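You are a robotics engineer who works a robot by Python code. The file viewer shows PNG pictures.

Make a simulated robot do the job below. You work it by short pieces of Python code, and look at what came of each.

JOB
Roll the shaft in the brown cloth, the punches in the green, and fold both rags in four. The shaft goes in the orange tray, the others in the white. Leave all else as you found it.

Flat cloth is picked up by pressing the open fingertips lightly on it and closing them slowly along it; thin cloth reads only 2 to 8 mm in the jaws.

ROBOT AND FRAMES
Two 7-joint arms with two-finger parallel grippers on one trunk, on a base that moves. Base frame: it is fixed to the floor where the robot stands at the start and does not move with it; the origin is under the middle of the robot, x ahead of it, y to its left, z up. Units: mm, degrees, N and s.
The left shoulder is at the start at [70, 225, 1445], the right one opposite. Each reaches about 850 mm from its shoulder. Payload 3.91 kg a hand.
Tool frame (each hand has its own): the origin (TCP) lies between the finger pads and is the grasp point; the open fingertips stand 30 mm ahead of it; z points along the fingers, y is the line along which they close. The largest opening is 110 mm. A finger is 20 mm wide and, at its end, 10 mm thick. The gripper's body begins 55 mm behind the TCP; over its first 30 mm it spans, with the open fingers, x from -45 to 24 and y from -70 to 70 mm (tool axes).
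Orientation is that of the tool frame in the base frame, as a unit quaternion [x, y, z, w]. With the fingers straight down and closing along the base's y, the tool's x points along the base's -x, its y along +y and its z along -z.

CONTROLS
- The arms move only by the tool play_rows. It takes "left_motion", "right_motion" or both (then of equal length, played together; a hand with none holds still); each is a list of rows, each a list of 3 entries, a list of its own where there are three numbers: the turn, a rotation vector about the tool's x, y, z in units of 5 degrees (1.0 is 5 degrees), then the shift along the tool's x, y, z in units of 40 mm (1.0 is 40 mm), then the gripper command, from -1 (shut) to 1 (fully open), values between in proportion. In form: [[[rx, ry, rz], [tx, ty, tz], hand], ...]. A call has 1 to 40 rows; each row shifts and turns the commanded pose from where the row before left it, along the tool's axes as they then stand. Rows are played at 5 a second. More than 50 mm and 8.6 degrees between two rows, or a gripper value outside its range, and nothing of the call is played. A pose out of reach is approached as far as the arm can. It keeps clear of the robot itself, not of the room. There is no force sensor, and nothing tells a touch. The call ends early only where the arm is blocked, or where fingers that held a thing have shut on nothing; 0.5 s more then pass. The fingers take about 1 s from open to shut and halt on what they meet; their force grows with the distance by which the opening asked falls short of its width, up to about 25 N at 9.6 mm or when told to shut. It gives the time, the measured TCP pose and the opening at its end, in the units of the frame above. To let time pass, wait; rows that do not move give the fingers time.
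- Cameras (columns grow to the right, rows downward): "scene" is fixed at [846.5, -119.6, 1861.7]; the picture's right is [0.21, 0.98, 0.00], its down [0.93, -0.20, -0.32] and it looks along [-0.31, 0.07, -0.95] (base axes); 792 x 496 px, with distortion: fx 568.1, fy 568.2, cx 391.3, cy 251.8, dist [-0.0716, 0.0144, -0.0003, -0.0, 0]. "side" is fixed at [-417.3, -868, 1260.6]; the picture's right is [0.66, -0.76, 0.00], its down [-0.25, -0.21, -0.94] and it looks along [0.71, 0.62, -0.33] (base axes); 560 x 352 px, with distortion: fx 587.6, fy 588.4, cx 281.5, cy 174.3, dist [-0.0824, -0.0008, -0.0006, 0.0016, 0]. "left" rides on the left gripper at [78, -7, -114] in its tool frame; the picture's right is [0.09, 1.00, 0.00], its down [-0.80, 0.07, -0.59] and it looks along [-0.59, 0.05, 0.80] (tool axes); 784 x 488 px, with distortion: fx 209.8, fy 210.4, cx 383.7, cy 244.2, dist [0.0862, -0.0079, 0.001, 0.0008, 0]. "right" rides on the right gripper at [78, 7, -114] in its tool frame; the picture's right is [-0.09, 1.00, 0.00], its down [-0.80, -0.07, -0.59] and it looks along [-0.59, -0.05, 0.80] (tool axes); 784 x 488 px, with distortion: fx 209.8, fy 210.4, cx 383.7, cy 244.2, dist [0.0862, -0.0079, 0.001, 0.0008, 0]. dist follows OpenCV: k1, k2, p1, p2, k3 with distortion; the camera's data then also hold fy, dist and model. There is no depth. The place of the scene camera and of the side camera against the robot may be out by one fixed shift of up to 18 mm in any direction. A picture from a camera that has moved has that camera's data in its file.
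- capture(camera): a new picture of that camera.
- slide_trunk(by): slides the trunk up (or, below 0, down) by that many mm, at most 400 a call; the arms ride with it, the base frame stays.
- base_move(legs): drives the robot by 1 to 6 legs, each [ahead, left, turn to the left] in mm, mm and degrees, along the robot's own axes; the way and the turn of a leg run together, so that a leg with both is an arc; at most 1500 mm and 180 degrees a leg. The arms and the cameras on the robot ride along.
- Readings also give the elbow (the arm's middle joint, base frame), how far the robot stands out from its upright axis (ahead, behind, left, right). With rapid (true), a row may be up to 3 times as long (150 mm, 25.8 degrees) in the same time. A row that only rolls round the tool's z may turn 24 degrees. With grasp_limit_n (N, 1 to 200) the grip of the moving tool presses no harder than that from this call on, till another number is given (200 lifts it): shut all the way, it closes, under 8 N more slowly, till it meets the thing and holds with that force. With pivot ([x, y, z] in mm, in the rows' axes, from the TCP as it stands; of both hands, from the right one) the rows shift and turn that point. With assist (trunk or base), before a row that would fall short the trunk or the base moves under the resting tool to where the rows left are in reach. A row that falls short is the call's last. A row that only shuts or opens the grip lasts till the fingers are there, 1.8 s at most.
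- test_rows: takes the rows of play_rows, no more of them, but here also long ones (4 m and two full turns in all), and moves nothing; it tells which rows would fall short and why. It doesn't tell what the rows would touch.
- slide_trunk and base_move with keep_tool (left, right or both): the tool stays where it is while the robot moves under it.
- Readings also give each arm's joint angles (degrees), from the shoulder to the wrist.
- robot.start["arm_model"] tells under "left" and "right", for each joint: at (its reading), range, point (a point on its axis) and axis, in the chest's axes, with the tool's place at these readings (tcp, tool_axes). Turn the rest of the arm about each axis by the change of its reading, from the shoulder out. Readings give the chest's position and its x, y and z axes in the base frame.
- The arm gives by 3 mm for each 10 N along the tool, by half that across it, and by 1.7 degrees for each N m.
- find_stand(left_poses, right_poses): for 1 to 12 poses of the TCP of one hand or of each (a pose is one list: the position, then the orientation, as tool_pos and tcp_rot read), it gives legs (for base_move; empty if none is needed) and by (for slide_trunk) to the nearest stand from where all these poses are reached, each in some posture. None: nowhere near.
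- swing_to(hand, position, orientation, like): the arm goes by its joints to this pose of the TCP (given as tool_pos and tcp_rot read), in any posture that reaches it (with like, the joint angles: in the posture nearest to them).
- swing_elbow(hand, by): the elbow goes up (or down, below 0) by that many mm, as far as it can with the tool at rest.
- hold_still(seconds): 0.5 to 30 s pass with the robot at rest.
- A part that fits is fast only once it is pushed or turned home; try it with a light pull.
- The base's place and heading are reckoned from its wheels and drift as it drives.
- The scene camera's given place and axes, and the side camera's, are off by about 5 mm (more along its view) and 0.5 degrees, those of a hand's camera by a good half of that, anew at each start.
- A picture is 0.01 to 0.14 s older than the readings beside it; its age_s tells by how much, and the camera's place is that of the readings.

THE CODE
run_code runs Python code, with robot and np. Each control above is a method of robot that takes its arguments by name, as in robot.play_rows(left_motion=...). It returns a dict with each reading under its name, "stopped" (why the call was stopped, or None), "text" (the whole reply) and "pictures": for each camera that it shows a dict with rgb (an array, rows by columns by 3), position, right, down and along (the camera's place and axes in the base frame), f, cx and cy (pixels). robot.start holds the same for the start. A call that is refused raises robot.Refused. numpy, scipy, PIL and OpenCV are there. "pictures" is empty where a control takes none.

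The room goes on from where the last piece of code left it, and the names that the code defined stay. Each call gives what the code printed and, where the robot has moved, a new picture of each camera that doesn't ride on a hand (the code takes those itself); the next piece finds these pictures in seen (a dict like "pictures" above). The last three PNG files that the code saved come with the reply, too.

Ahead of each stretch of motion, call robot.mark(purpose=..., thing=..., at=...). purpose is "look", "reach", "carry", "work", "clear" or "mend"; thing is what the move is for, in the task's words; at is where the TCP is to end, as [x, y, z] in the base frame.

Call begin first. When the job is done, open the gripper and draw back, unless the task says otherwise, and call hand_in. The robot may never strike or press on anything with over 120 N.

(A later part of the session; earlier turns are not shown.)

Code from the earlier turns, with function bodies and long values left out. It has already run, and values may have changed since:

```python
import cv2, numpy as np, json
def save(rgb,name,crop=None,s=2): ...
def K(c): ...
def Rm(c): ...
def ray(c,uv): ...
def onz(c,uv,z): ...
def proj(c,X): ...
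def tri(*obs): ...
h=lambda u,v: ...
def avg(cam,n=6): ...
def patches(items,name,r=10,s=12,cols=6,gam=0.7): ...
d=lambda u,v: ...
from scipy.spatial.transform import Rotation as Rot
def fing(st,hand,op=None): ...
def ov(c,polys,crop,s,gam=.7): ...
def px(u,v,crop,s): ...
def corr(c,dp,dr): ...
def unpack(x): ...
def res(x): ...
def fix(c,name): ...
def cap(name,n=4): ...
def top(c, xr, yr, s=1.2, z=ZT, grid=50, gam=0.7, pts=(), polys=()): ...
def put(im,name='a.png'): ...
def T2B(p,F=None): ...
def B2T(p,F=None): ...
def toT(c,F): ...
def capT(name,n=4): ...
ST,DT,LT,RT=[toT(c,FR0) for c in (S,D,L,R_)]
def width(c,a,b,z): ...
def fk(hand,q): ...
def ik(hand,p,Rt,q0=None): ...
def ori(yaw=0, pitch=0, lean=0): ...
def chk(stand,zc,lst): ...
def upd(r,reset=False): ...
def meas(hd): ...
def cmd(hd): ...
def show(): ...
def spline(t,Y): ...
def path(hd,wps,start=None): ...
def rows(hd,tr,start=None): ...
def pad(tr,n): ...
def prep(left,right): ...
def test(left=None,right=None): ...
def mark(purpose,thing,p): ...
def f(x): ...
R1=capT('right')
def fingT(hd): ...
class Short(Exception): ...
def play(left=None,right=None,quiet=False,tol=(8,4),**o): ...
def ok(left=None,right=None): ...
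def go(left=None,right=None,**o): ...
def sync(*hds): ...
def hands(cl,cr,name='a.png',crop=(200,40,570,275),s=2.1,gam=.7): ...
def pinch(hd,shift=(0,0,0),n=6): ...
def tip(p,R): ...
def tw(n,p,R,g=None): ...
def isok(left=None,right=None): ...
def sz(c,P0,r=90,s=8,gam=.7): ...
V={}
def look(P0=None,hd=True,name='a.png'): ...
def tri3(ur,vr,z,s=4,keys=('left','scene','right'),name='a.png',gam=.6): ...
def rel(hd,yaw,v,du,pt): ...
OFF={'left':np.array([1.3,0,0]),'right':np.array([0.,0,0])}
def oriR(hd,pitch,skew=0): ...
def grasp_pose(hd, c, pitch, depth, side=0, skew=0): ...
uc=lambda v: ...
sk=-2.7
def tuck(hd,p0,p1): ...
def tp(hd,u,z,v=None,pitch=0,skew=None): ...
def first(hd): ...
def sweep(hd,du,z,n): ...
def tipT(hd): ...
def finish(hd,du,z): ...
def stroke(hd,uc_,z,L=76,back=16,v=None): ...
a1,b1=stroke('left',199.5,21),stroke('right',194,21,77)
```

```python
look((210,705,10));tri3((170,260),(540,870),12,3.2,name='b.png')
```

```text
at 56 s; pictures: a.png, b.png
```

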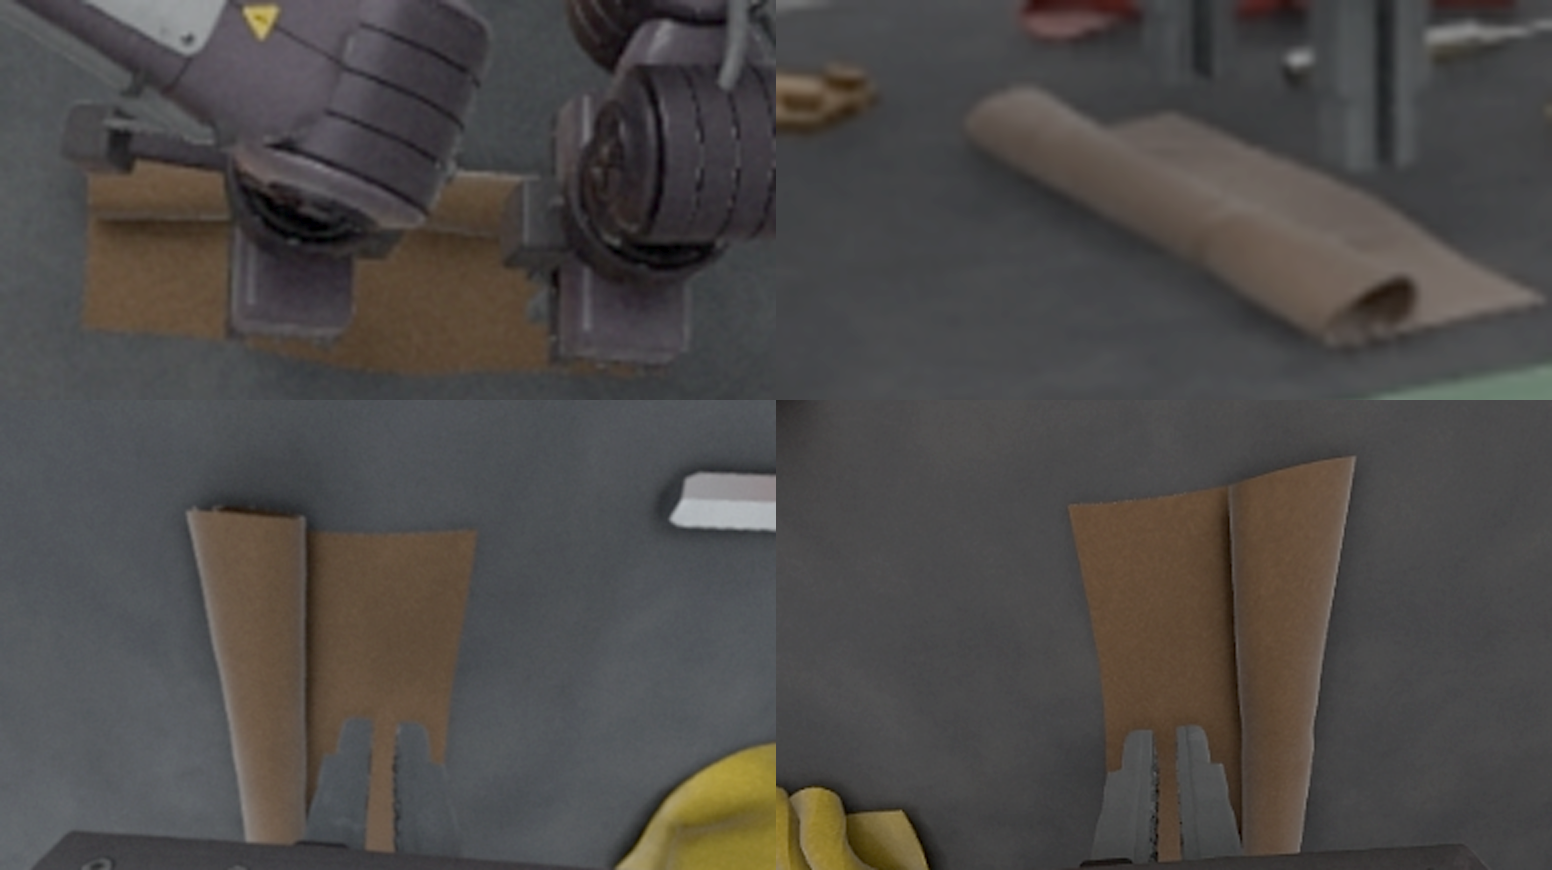

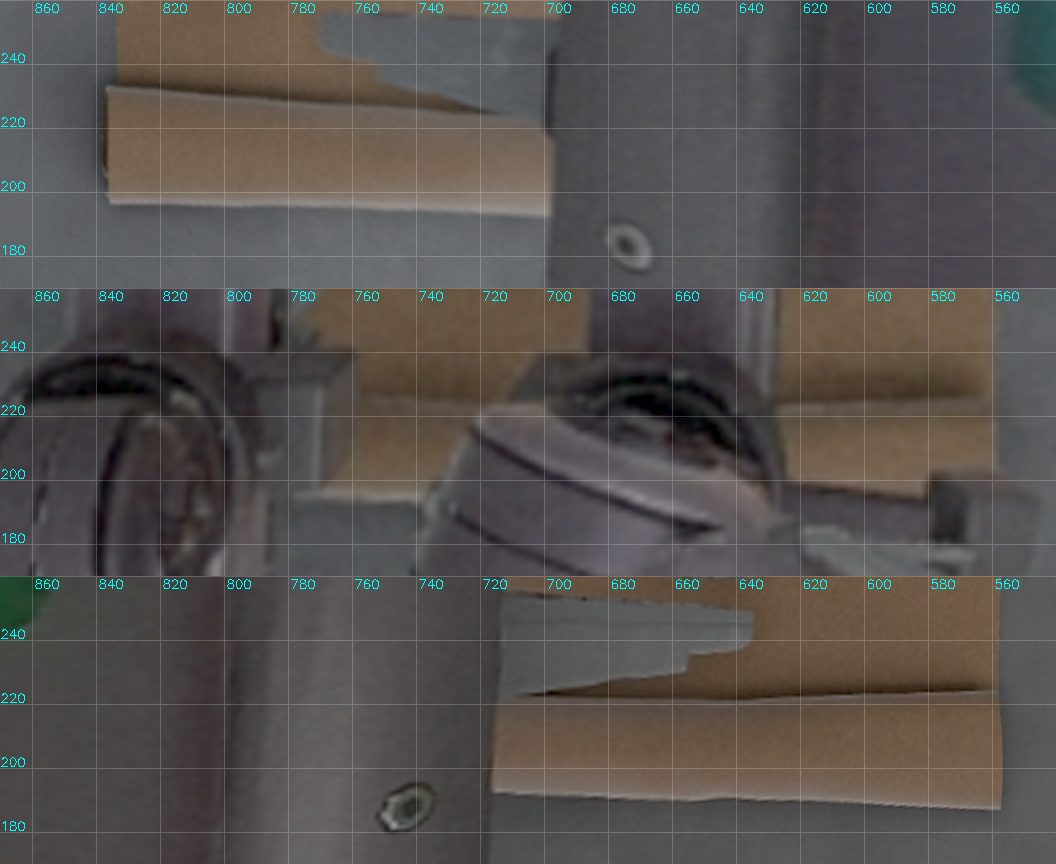

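```python
def half(hd,uc_,z,L=46,back=14):
    t0=tipT(hd);v=t0[1];u0=uc_-back
    return path(hd,[(4,*tp(hd,u0+3,z+15,v+1),8),(2,*tp(hd,u0,z,v+1),8),(6,*tp(hd,u0+L,z,v-.5),8)])
a1,b1=half('left',210,19.5),half('right',205.5,19.5)
mark('work','shaft in the brown cloth',a1[-1][0])
go(a1,b1)
for k in('scene','left','right'): V[k]=capT(k)
tri3((195,295),(540,870),12,3.2,name='b.png',keys=('left','right'))
```

```text
rows 12 took 3.4
t 59.0 stopped None chest z 1336.8
left [243.1 770.9  52.2] -cmd [-0.2  0.4  2.7] [ 0.  -0.2  0. ] open 8.3 q [-6, 2, -6, 101, 12, -94, -99] elb [-118.  792.  237.]
right [236.2 632.8  51.8] -cmd [-1.3  2.4  2.3] [0.4 0.3 0.3] open 7.6 q [69, -4, -107, 67, -67, -13, 74] elb [171. 373. 425.]
at 59 s; pictures: scene, side, b.png
```

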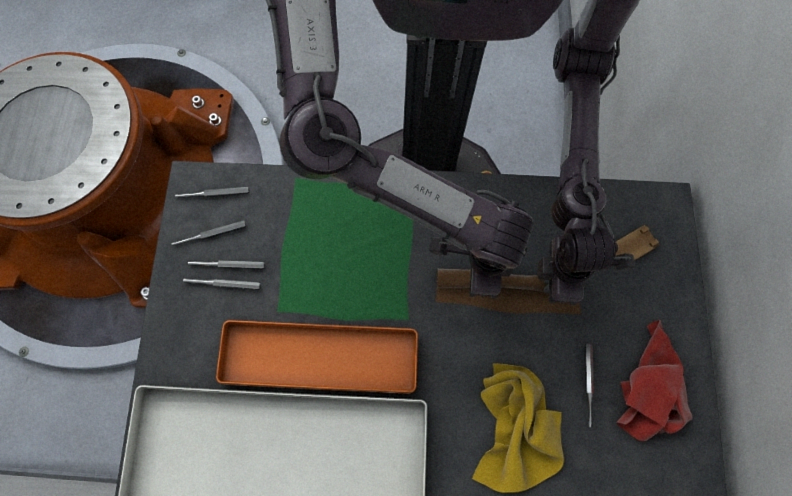

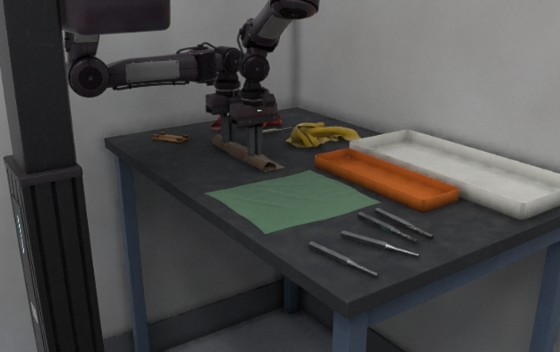

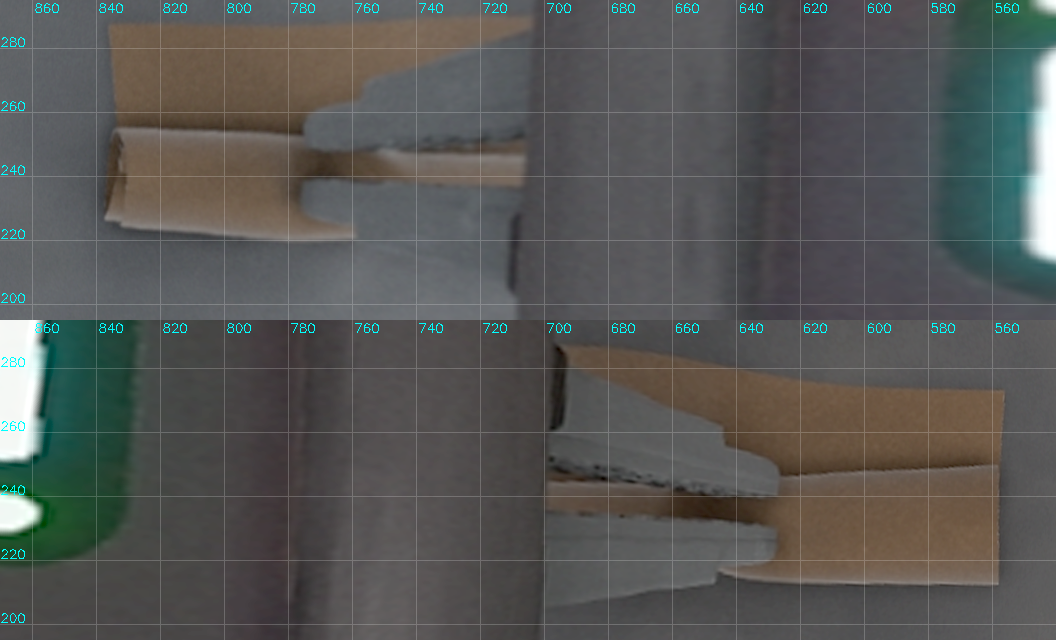

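```python
UC={'left':245.,'right':240.}
def tseg(hd,wps,start=None): return path(hd,[(n,*tp(hd,u,z,v),8) for n,u,z,v in wps],start)
tl0,tr0=tipT('left'),tipT('right')
A=tseg('left',[(3,tl0[0]+17,19.7,tl0[1])]);B=tseg('right',[(3,tr0[0]+17,19.7,tr0[1])])
def reset(hd,t0,start):
    return tseg(hd,[(2,t0[0]+15,34,t0[1]),(2,UC[hd]-11,34,t0[1]),(2,UC[hd]-13,20,t0[1])],start)
A+=reset('left',tl0,A[-1]);B=pad(B,len(A))
B+=reset('right',tr0,B[-1]);A=pad(A,len(B))
A+=tseg('left',[(8,UC['left']-13+66,20,tl0[1]-1)],A[-1]);B+=tseg('right',[(8,UC['right']-13+66,20,tr0[1]-1)],B[-1])
mark('work','shaft in the brown cloth',A[-1][0])
go(A,B)
look((280,705,10));tri3((230,330),(540,870),12,3.2,name='b.png',keys=('left','right'))
```

```text
rows 23 took 5.1
t 64.1 stopped None chest z 1337.7
left [298.9 769.9  50.1] -cmd [-0.4  0.4  0.1] [ 0.  -0.2 -0.1] open 8.3 q [4, 0, -5, 90, 10, -93, -98] elb [-65. 785. 240.]
right [292.2 632.1  52. ] -cmd [-0.8  2.6  2. ] [0.2 0.4 0.3] open 7.4 q [70, -8, -108, 52, -66, -6, 64] elb [170. 398. 432.]
at 64 s; pictures: scene, side, a.png, b.png
```

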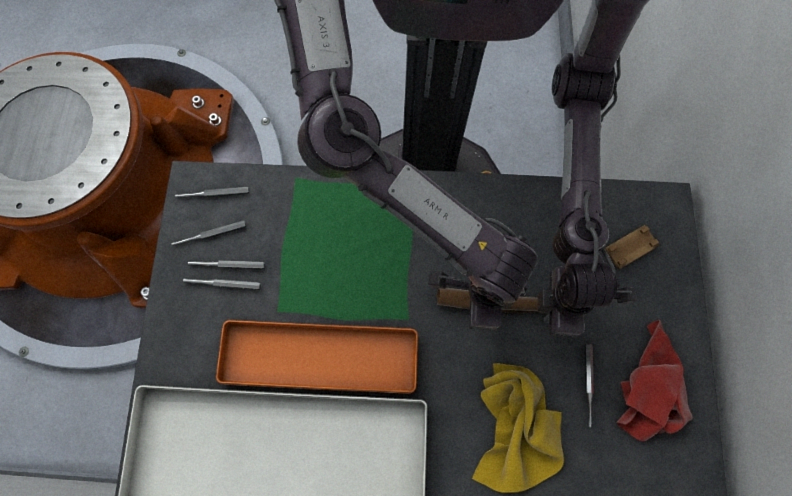

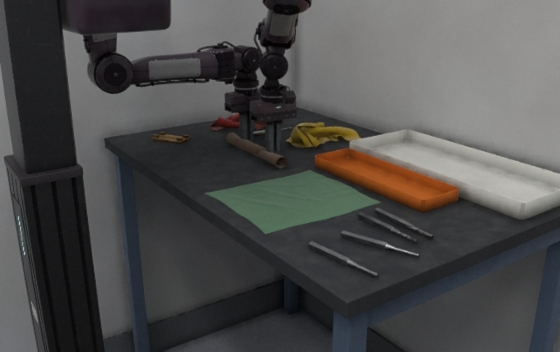

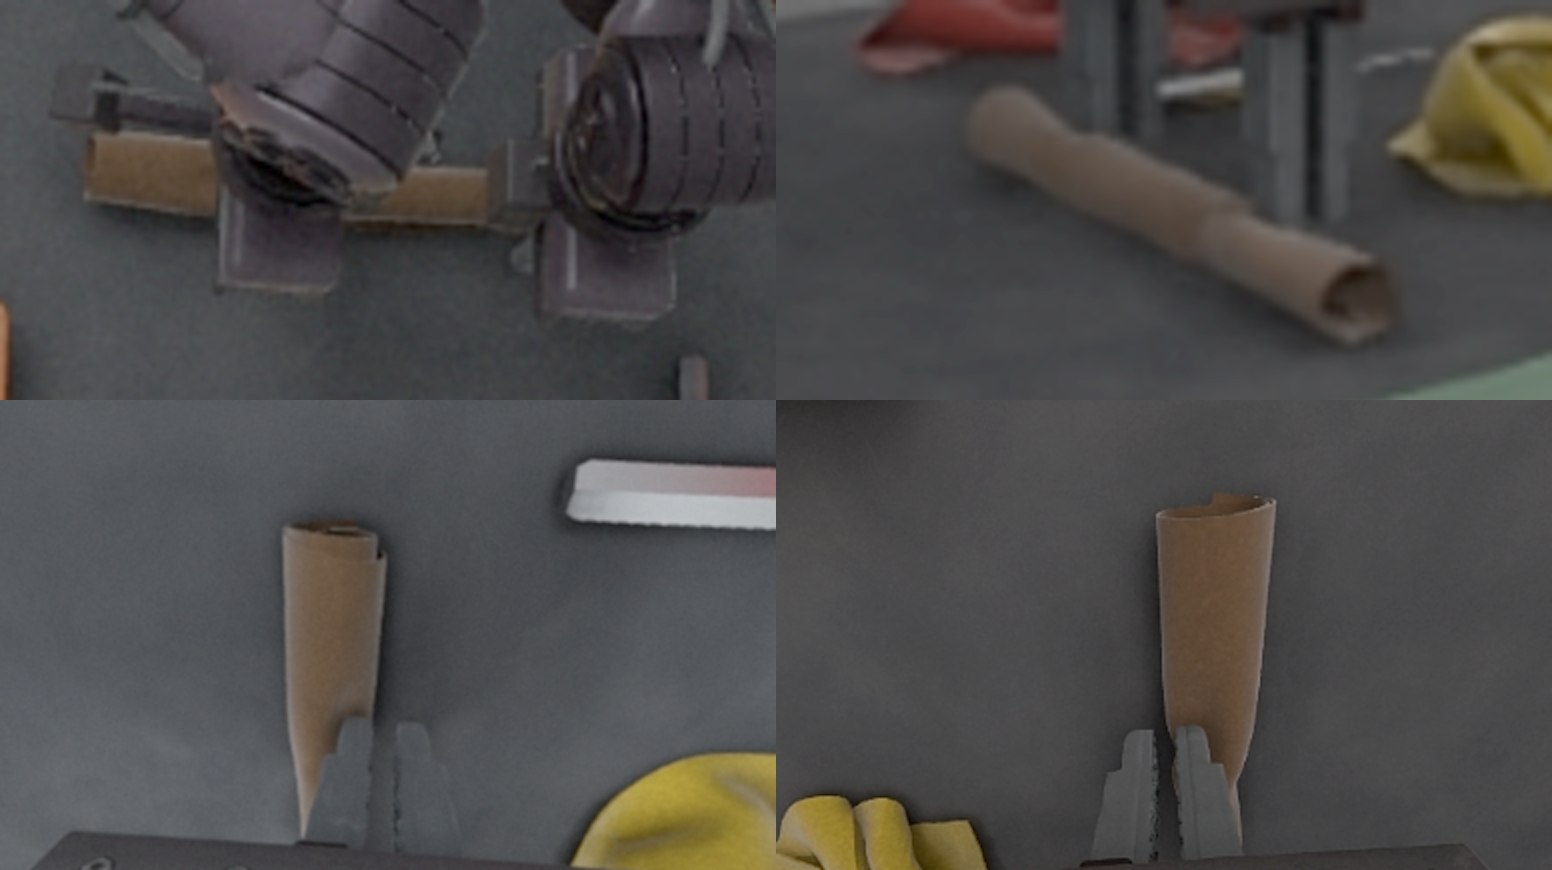

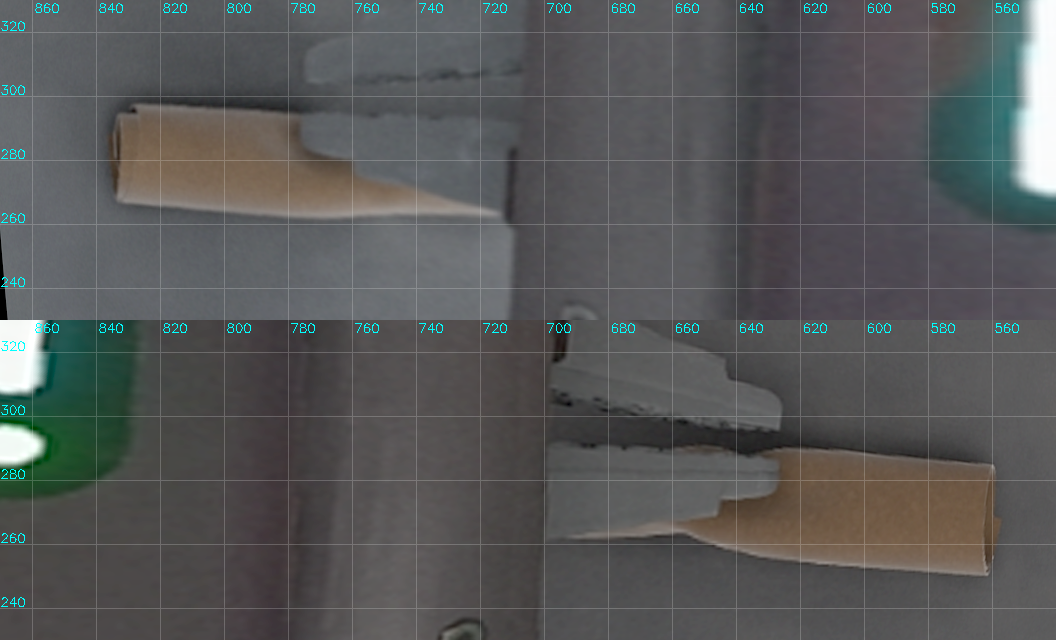

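```python
Rg=oriR('right',0,-2)
A=path('left',[tw(2,(300,772,45),oriR('left',0,sk),12),tw(12,(396,847,62),ori(0),36)])
B=pad(path('right',[tw(1,tipT('right'),oriR('right',0,sk),8)]),3)
B+=path('right',[tw(3,(289,638,46),Rg,35),tw(6,(277,700,46),Rg,56)],B[-1])
mark('reach','shaft in the brown cloth',B[-1][0])
go(A,B)
look((280,705,10));tri3((220,330),(540,870),12,3.2,name='b.png',keys=('scene','right'))
```

```text
right hand would fall short: row 11, 12, 13, 14 (row 11: the arm would meet the robot's body; short by 4.0 mm and 0.0 degrees; the last pose is in reach with the trunk moved by -150.0 mm; with assist the robot looks for a place from which the rows are in reach)
Traceback (most recent call last):
  File "code37", line 7, in <module>
    go(A,B)
    ~~^^^^^
  File "code16", line 7, in go
    ok(left,right);return play(left,right,**o)
    ~~^^^^^^^^^^^^
  File "code16", line 5, in ok
    if 'every row is in reach' not in t: print(t);raise Short()
                                                  ^^^^^^^^^^^^^
Short
at 64 s; pictures: scene, side
```

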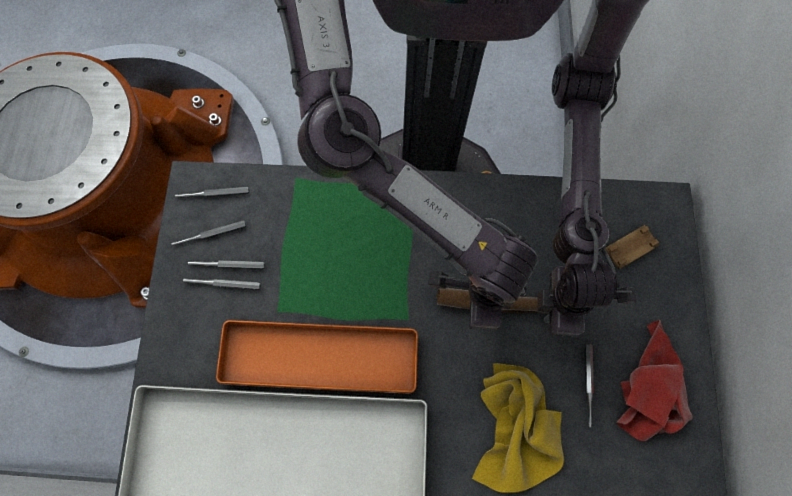

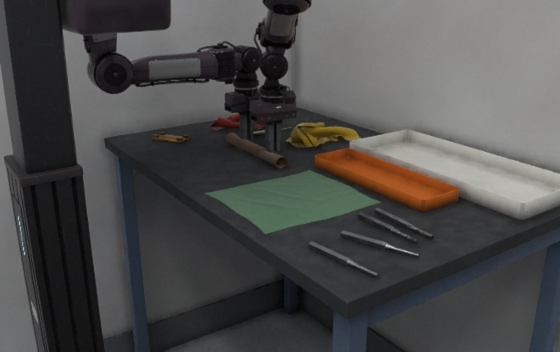

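```python
def oriL(yaw,pitch,lean,skew=0): return Rot.from_euler('z',skew,degrees=True).as_matrix()@ori(yaw,pitch,lean)
for ln in(15,22,30):
    Rg=oriL(90,0,ln,-2)
    B=pad(path('right',[tw(1,tipT('right'),oriR('right',0,sk),8)]),3)
    B+=path('right',[tw(3,(289,640,46),oriL(90,0,ln/3,-2),35),tw(5,(277,696,44),Rg,56)],B[-1])
    B2=path('right',[tw(4,(277,700,6),Rg,50),tw(4,(280,695,65),Rg,0),tw(12,(394,350,65),oriL(90,0,ln),0),tw(4,(394,348,10),oriL(90,0,ln),0)],B[-1])
    print(ln);test(A,B+B2)
```

```text
15
left_motion 35 max step 14.8 mm 11.5 deg
right_motion 35 max step 44.3 mm 2.6 deg
every row is in reach
22
left_motion 35 max step 14.8 mm 11.5 deg
right_motion 35 max step 44.3 mm 3.8 deg
every row is in reach
30
left_motion 35 max step 14.8 mm 11.5 deg
right_motion 35 max step 44.3 mm 5.2 deg
every row is in reach
at 64 s; pictures: scene, side
```

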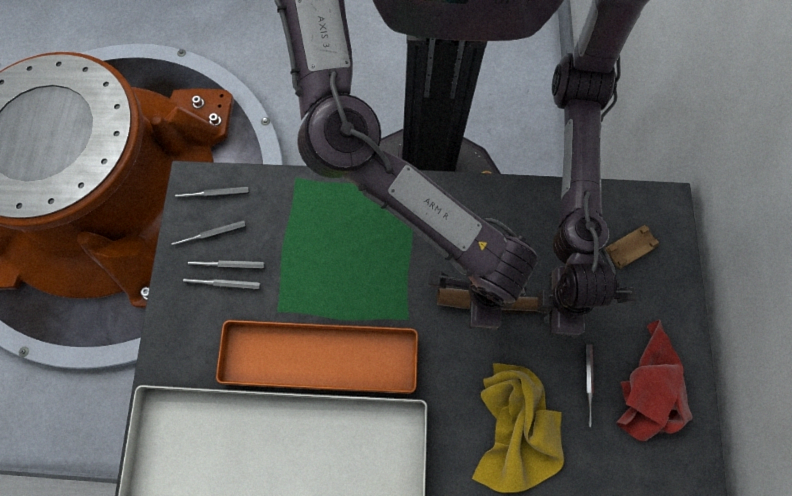

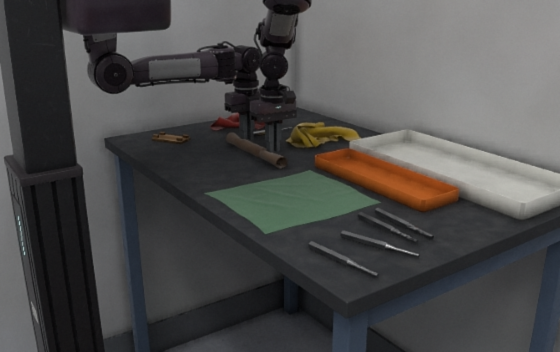

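```python
ln=15;Rg=oriL(90,0,ln,-2)
A=path('left',[tw(2,(300,772,45),oriR('left',0,sk),12),tw(17,(396,847,62),ori(0),36)])
B=pad(path('right',[tw(1,tipT('right'),oriR('right',0,sk),8)]),4)
B+=path('right',[tw(3,(289,640,46),oriL(90,0,ln/3,-2),35),tw(6,(277,692,44),Rg,56)],B[-1])
mark('reach','shaft in the brown cloth',B[-1][0])
go(A,B)
look((280,705,10));tri3((220,330),(540,870),12,3.2,name='b.png',keys=('scene','right'))
```

```text
rows 19 took 4.9
t 69.0 stopped None chest z 1337.4
left [395.6 847.8  92.5] -cmd [-0.4  0.8  0.5] [-0.2 -0.1  0.2] open 34.3 q [28, 2, -2, 66, 47, -95, -46] elb [ 53. 798. 281.]
right [275.4 685.5  72.8] -cmd [-1.3  1.2 -0.2] [-0.1  0.3  0.1] open 55.9 q [69, -2, -103, 64, -56, -8, 66] elb [173. 366. 428.]
at 69 s; pictures: scene, side, a.png, b.png
```

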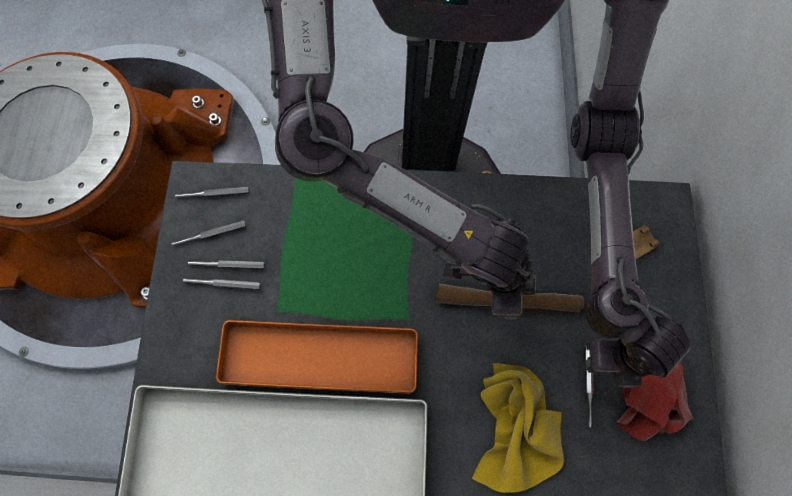

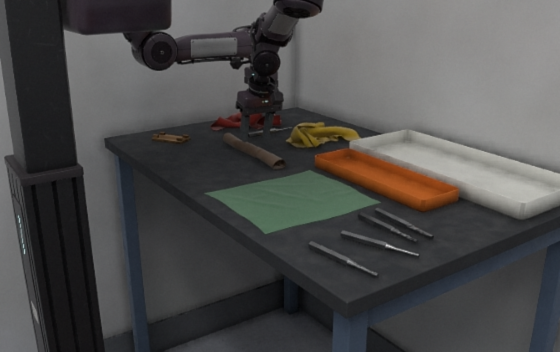

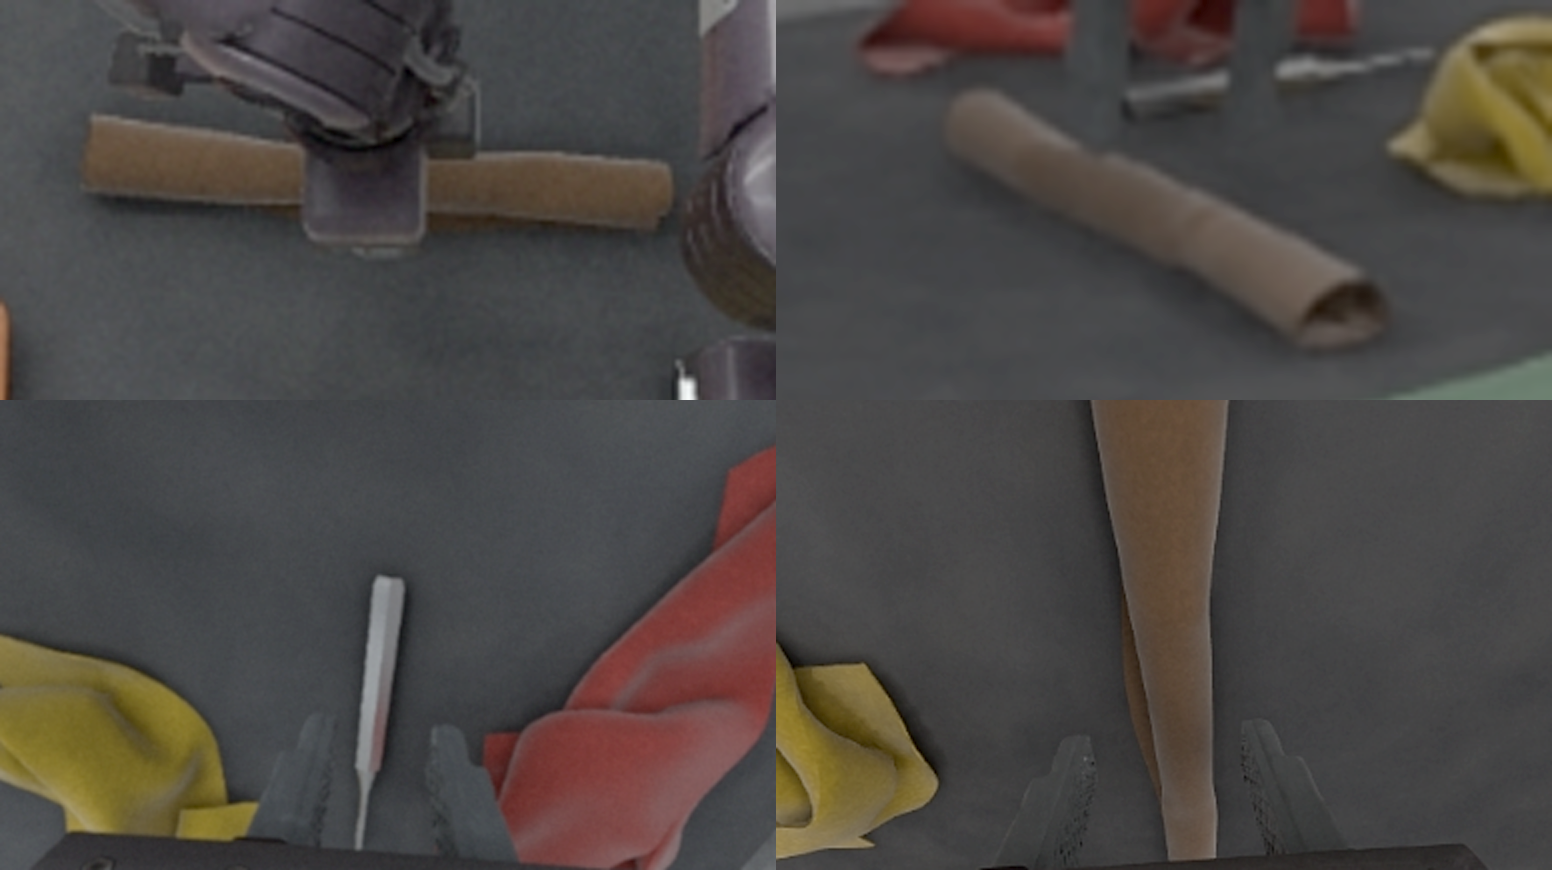

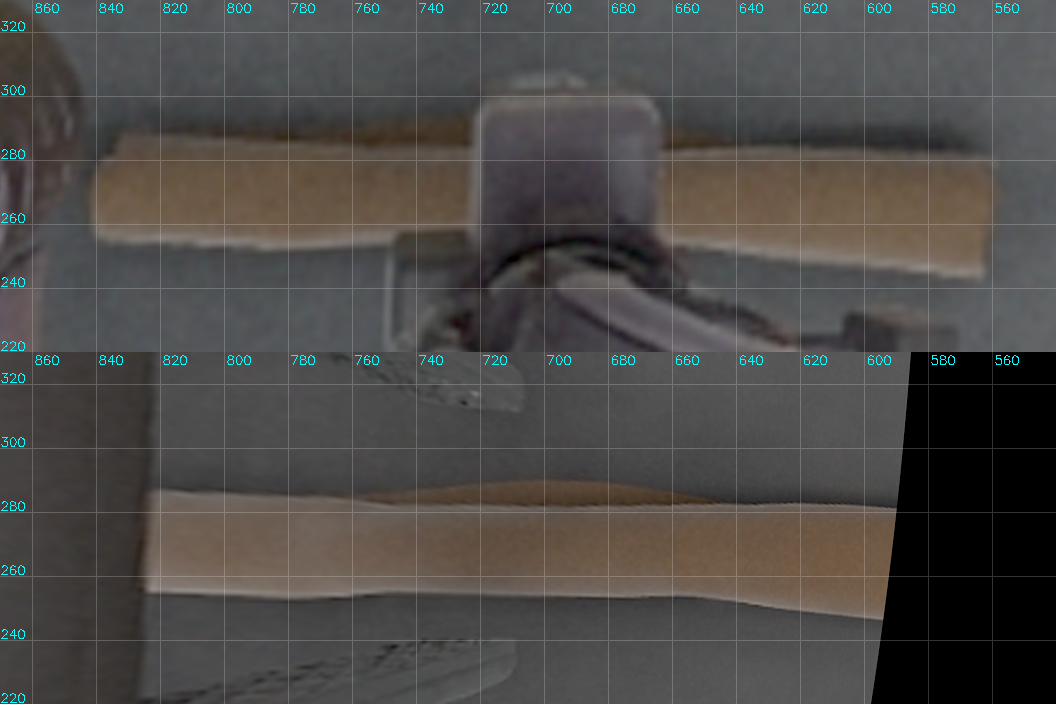

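```python
sync('right')
Rg=oriL(90,0,15,-1.5)
B=path('right',[tw(5,(268.5,705,6),Rg,42)]);B+=[(B[-1][0],Rg,0.)]
mark('reach','shaft in the brown cloth',B[-1][0])
go(None,B)
Rp=oriL(90,0,15,0)
B=path('right',[tw(4,(272,698,72),Rg,0),tw(13,(420,353,70),Rp,0)])
mark('carry','shaft in the brown cloth',tip((390,353,8),Rp))
go(None,B)
look((400,345,30))
```

```text
rows 6 took 2.1
t 71.1 stopped None chest z 1337.4
left [395.6 847.9  92.3] -cmd [-0.4  0.9  0.3] [-0.2 -0.1  0.2] open 34.3 q [28, 2, -2, 66, 47, -95, -46] elb [ 53. 798. 281.]
right [268.3 698.3  34.7] -cmd [-0.   1.1 -0.3] [ 0.2 -0.3  0.1] open 23.2 q [65, -6, -106, 57, -52, -8, 62] elb [162. 386. 408.]
rows 17 took 4.3
t 75.4 stopped None chest z 1337.6
left [395.9 846.6  92.5] -cmd [-0.1 -0.4  0.5] [-0.1 -0.1  0.2] open 34.3 q [28, 2, -2, 66, 47, -95, -46] elb [ 52. 798. 281.]
right [421.  345.3  97.2] -cmd [ 1.   0.1 -1.8] [ 0.4 -0.5  0.4] open 23.2 q [78, 29, -108, 54, -56, 18, 29] elb [159. 205. 478.]
at 76 s; pictures: scene, side, a.png
```

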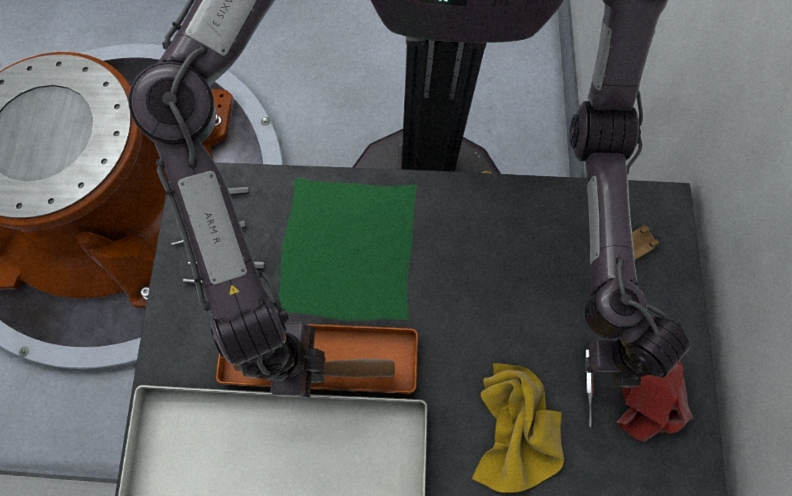

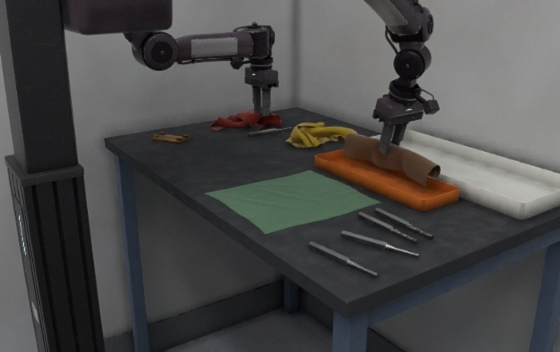

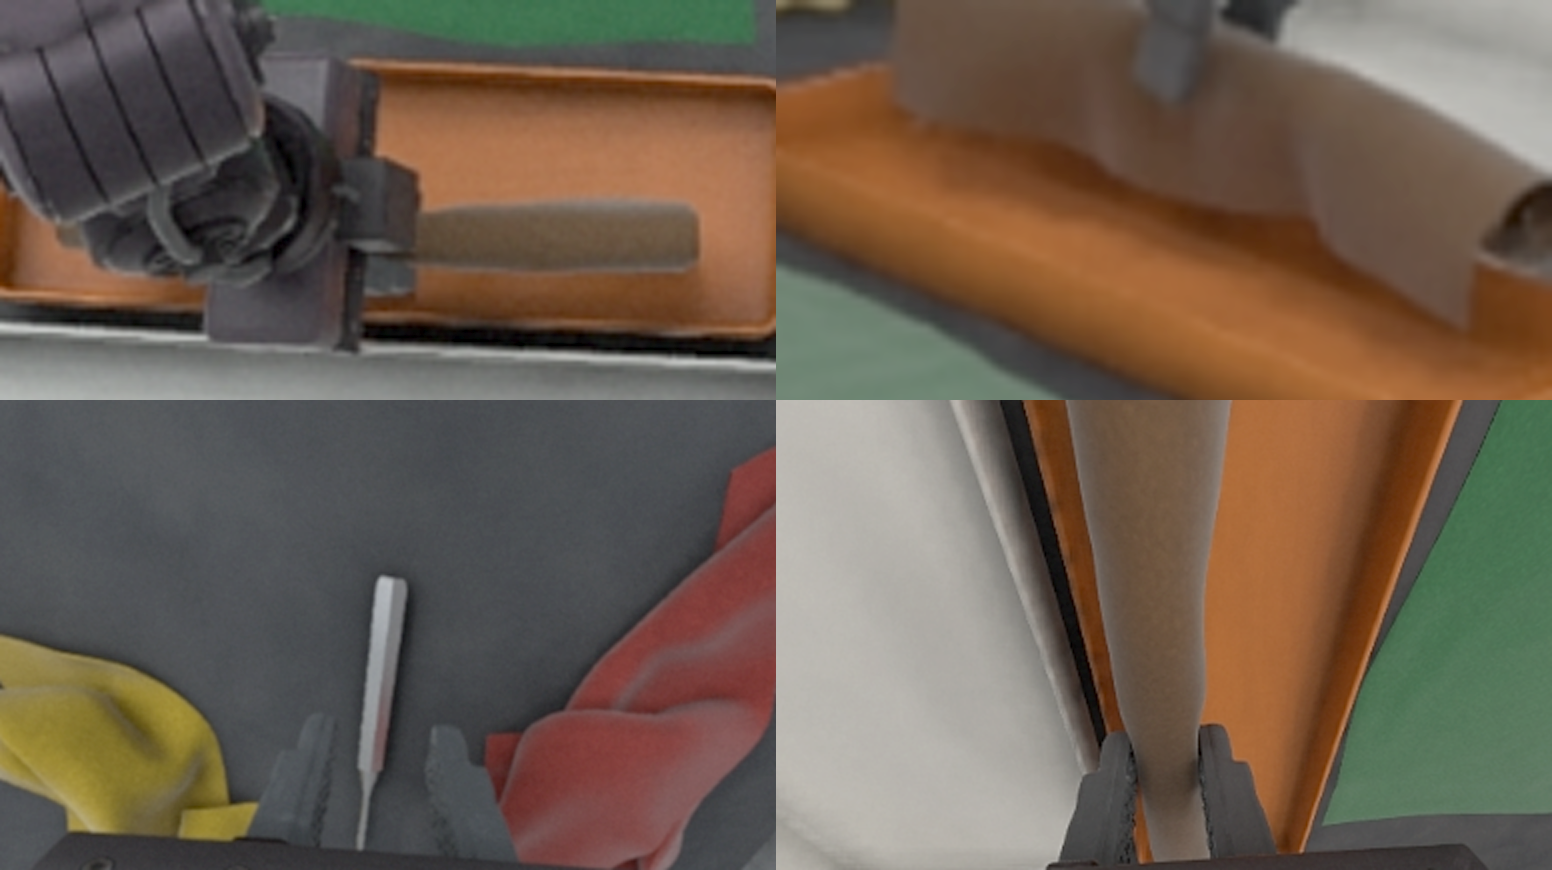

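```python
B=path('right',[tw(2,(420,353,48),Rp,0),tw(3,(403,353,27),Rp,0),tw(3,(386,353,12),Rp,0),tw(2,(383,353,8.5),Rp,0)])
mark('carry','shaft in the brown cloth',B[-1][0])
go(None,B)
look((400,345,20))
```

```text
rows 10 took 2.5
t 77.9 stopped None chest z 1337.8
left [395.2 846.4  92.4] -cmd [-0.8 -0.6  0.4] [-0.1 -0.1  0.2] open 34.3 q [28, 2, -2, 66, 47, -94, -46] elb [ 52. 798. 281.]
right [385.2 346.1  38.8] -cmd [2.2 0.9 1.3] [ 0.4 -0.2  0.2] open 23.2 q [71, 31, -108, 57, -51, 14, 29] elb [146. 196. 447.]
at 78 s; pictures: scene, side, a.png
```

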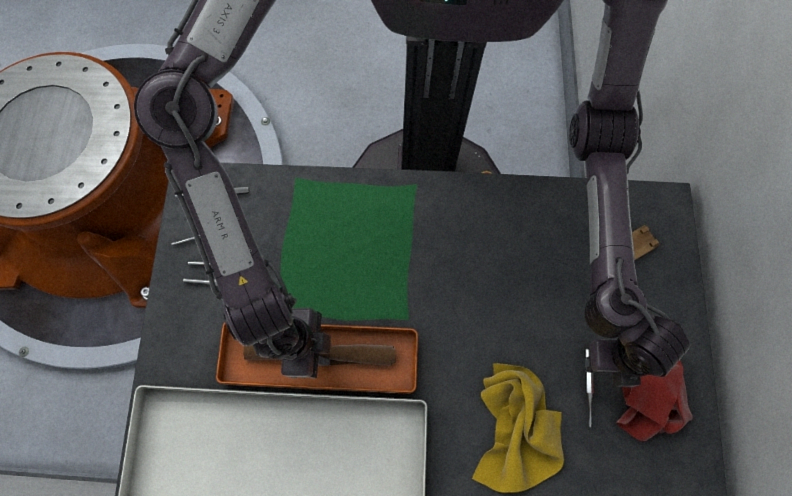

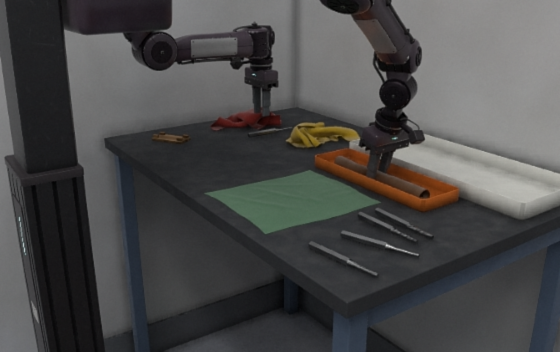

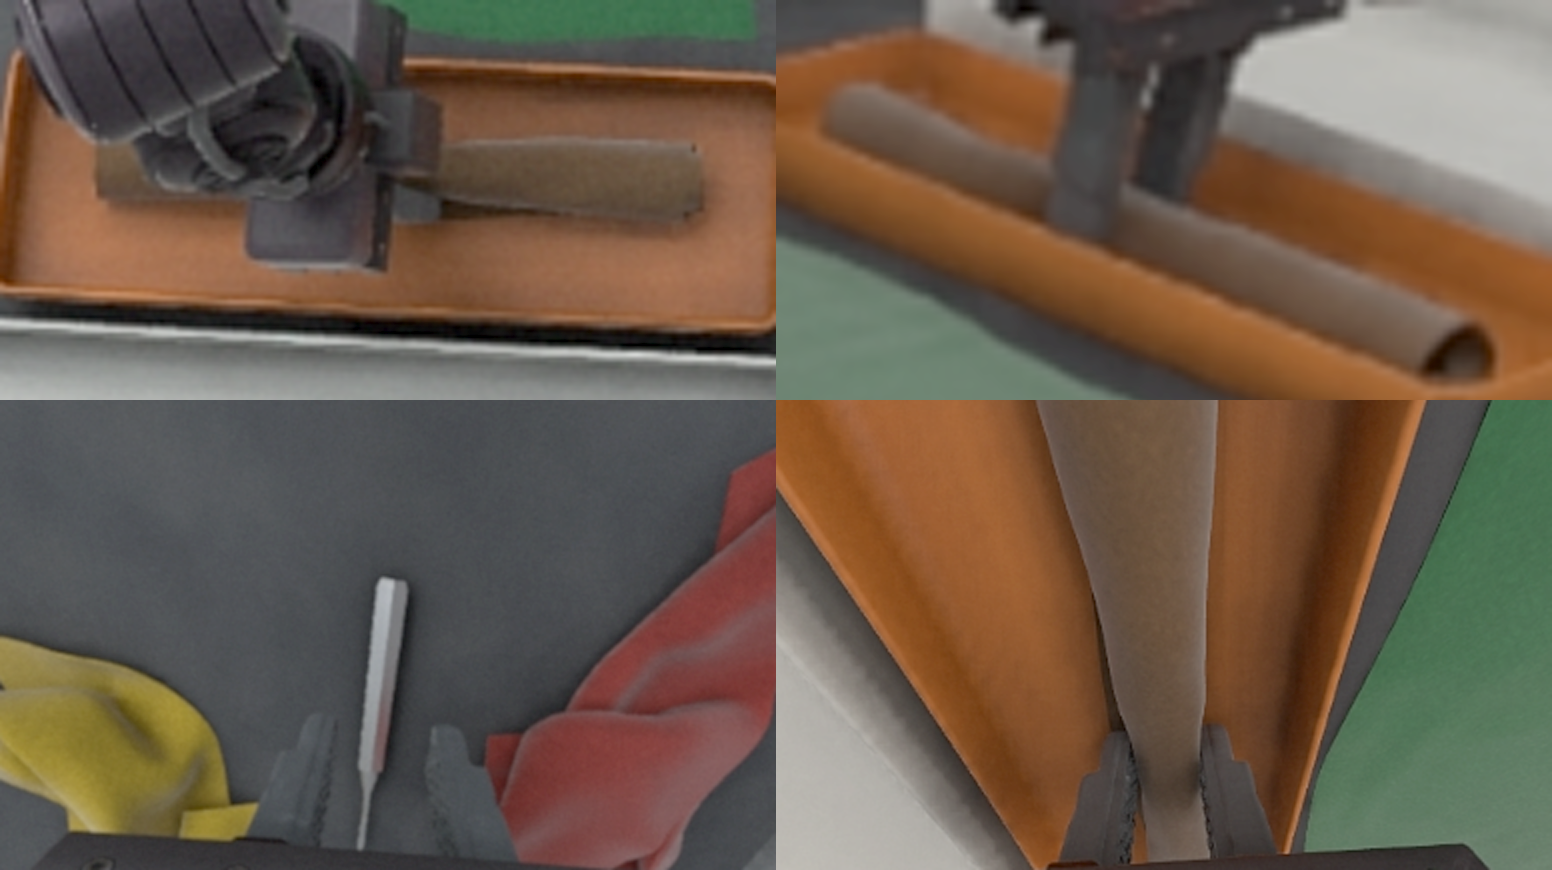

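```python
p,R=cmd('right')
B=[(p+[1,0,1],R,27.),(p+[1,0,1],R,40.)]
B+=path('right',[tw(4,(384,338,62),Rp,40)],B[-1])
mark('clear','shaft in the brown cloth',B[-1][0])
go(None,B)
look((400,345,20))
put(np.hstack([top(R1,(40,290),(10,240),3.3,z=6,grid=20),top(ST,(40,290),(10,240),3.3,z=6,grid=20)]),'b.png')
put(np.hstack([top(V['left'],(330,510),(810,880),4,z=6,grid=10),top(ST,(330,510),(810,880),4,z=6,grid=10)]),'c.png')
```

```text
rows 6 took 1.7
t 79.6 stopped None chest z 1337.6
left [395.4 846.3  92.3] -cmd [-0.6 -0.7  0.3] [-0.1 -0.1  0.2] open 34.3 q [28, 2, -2, 66, 47, -94, -46] elb [ 53. 798. 281.]
right [385.7 330.8  90. ] -cmd [ 1.7  0.5 -1. ] [ 0.4 -0.2  0.2] open 40.2 q [78, 37, -108, 65, -55, 14, 31] elb [139. 170. 479.]
at 80 s; pictures: scene, side, a.png, b.png, c.png
```

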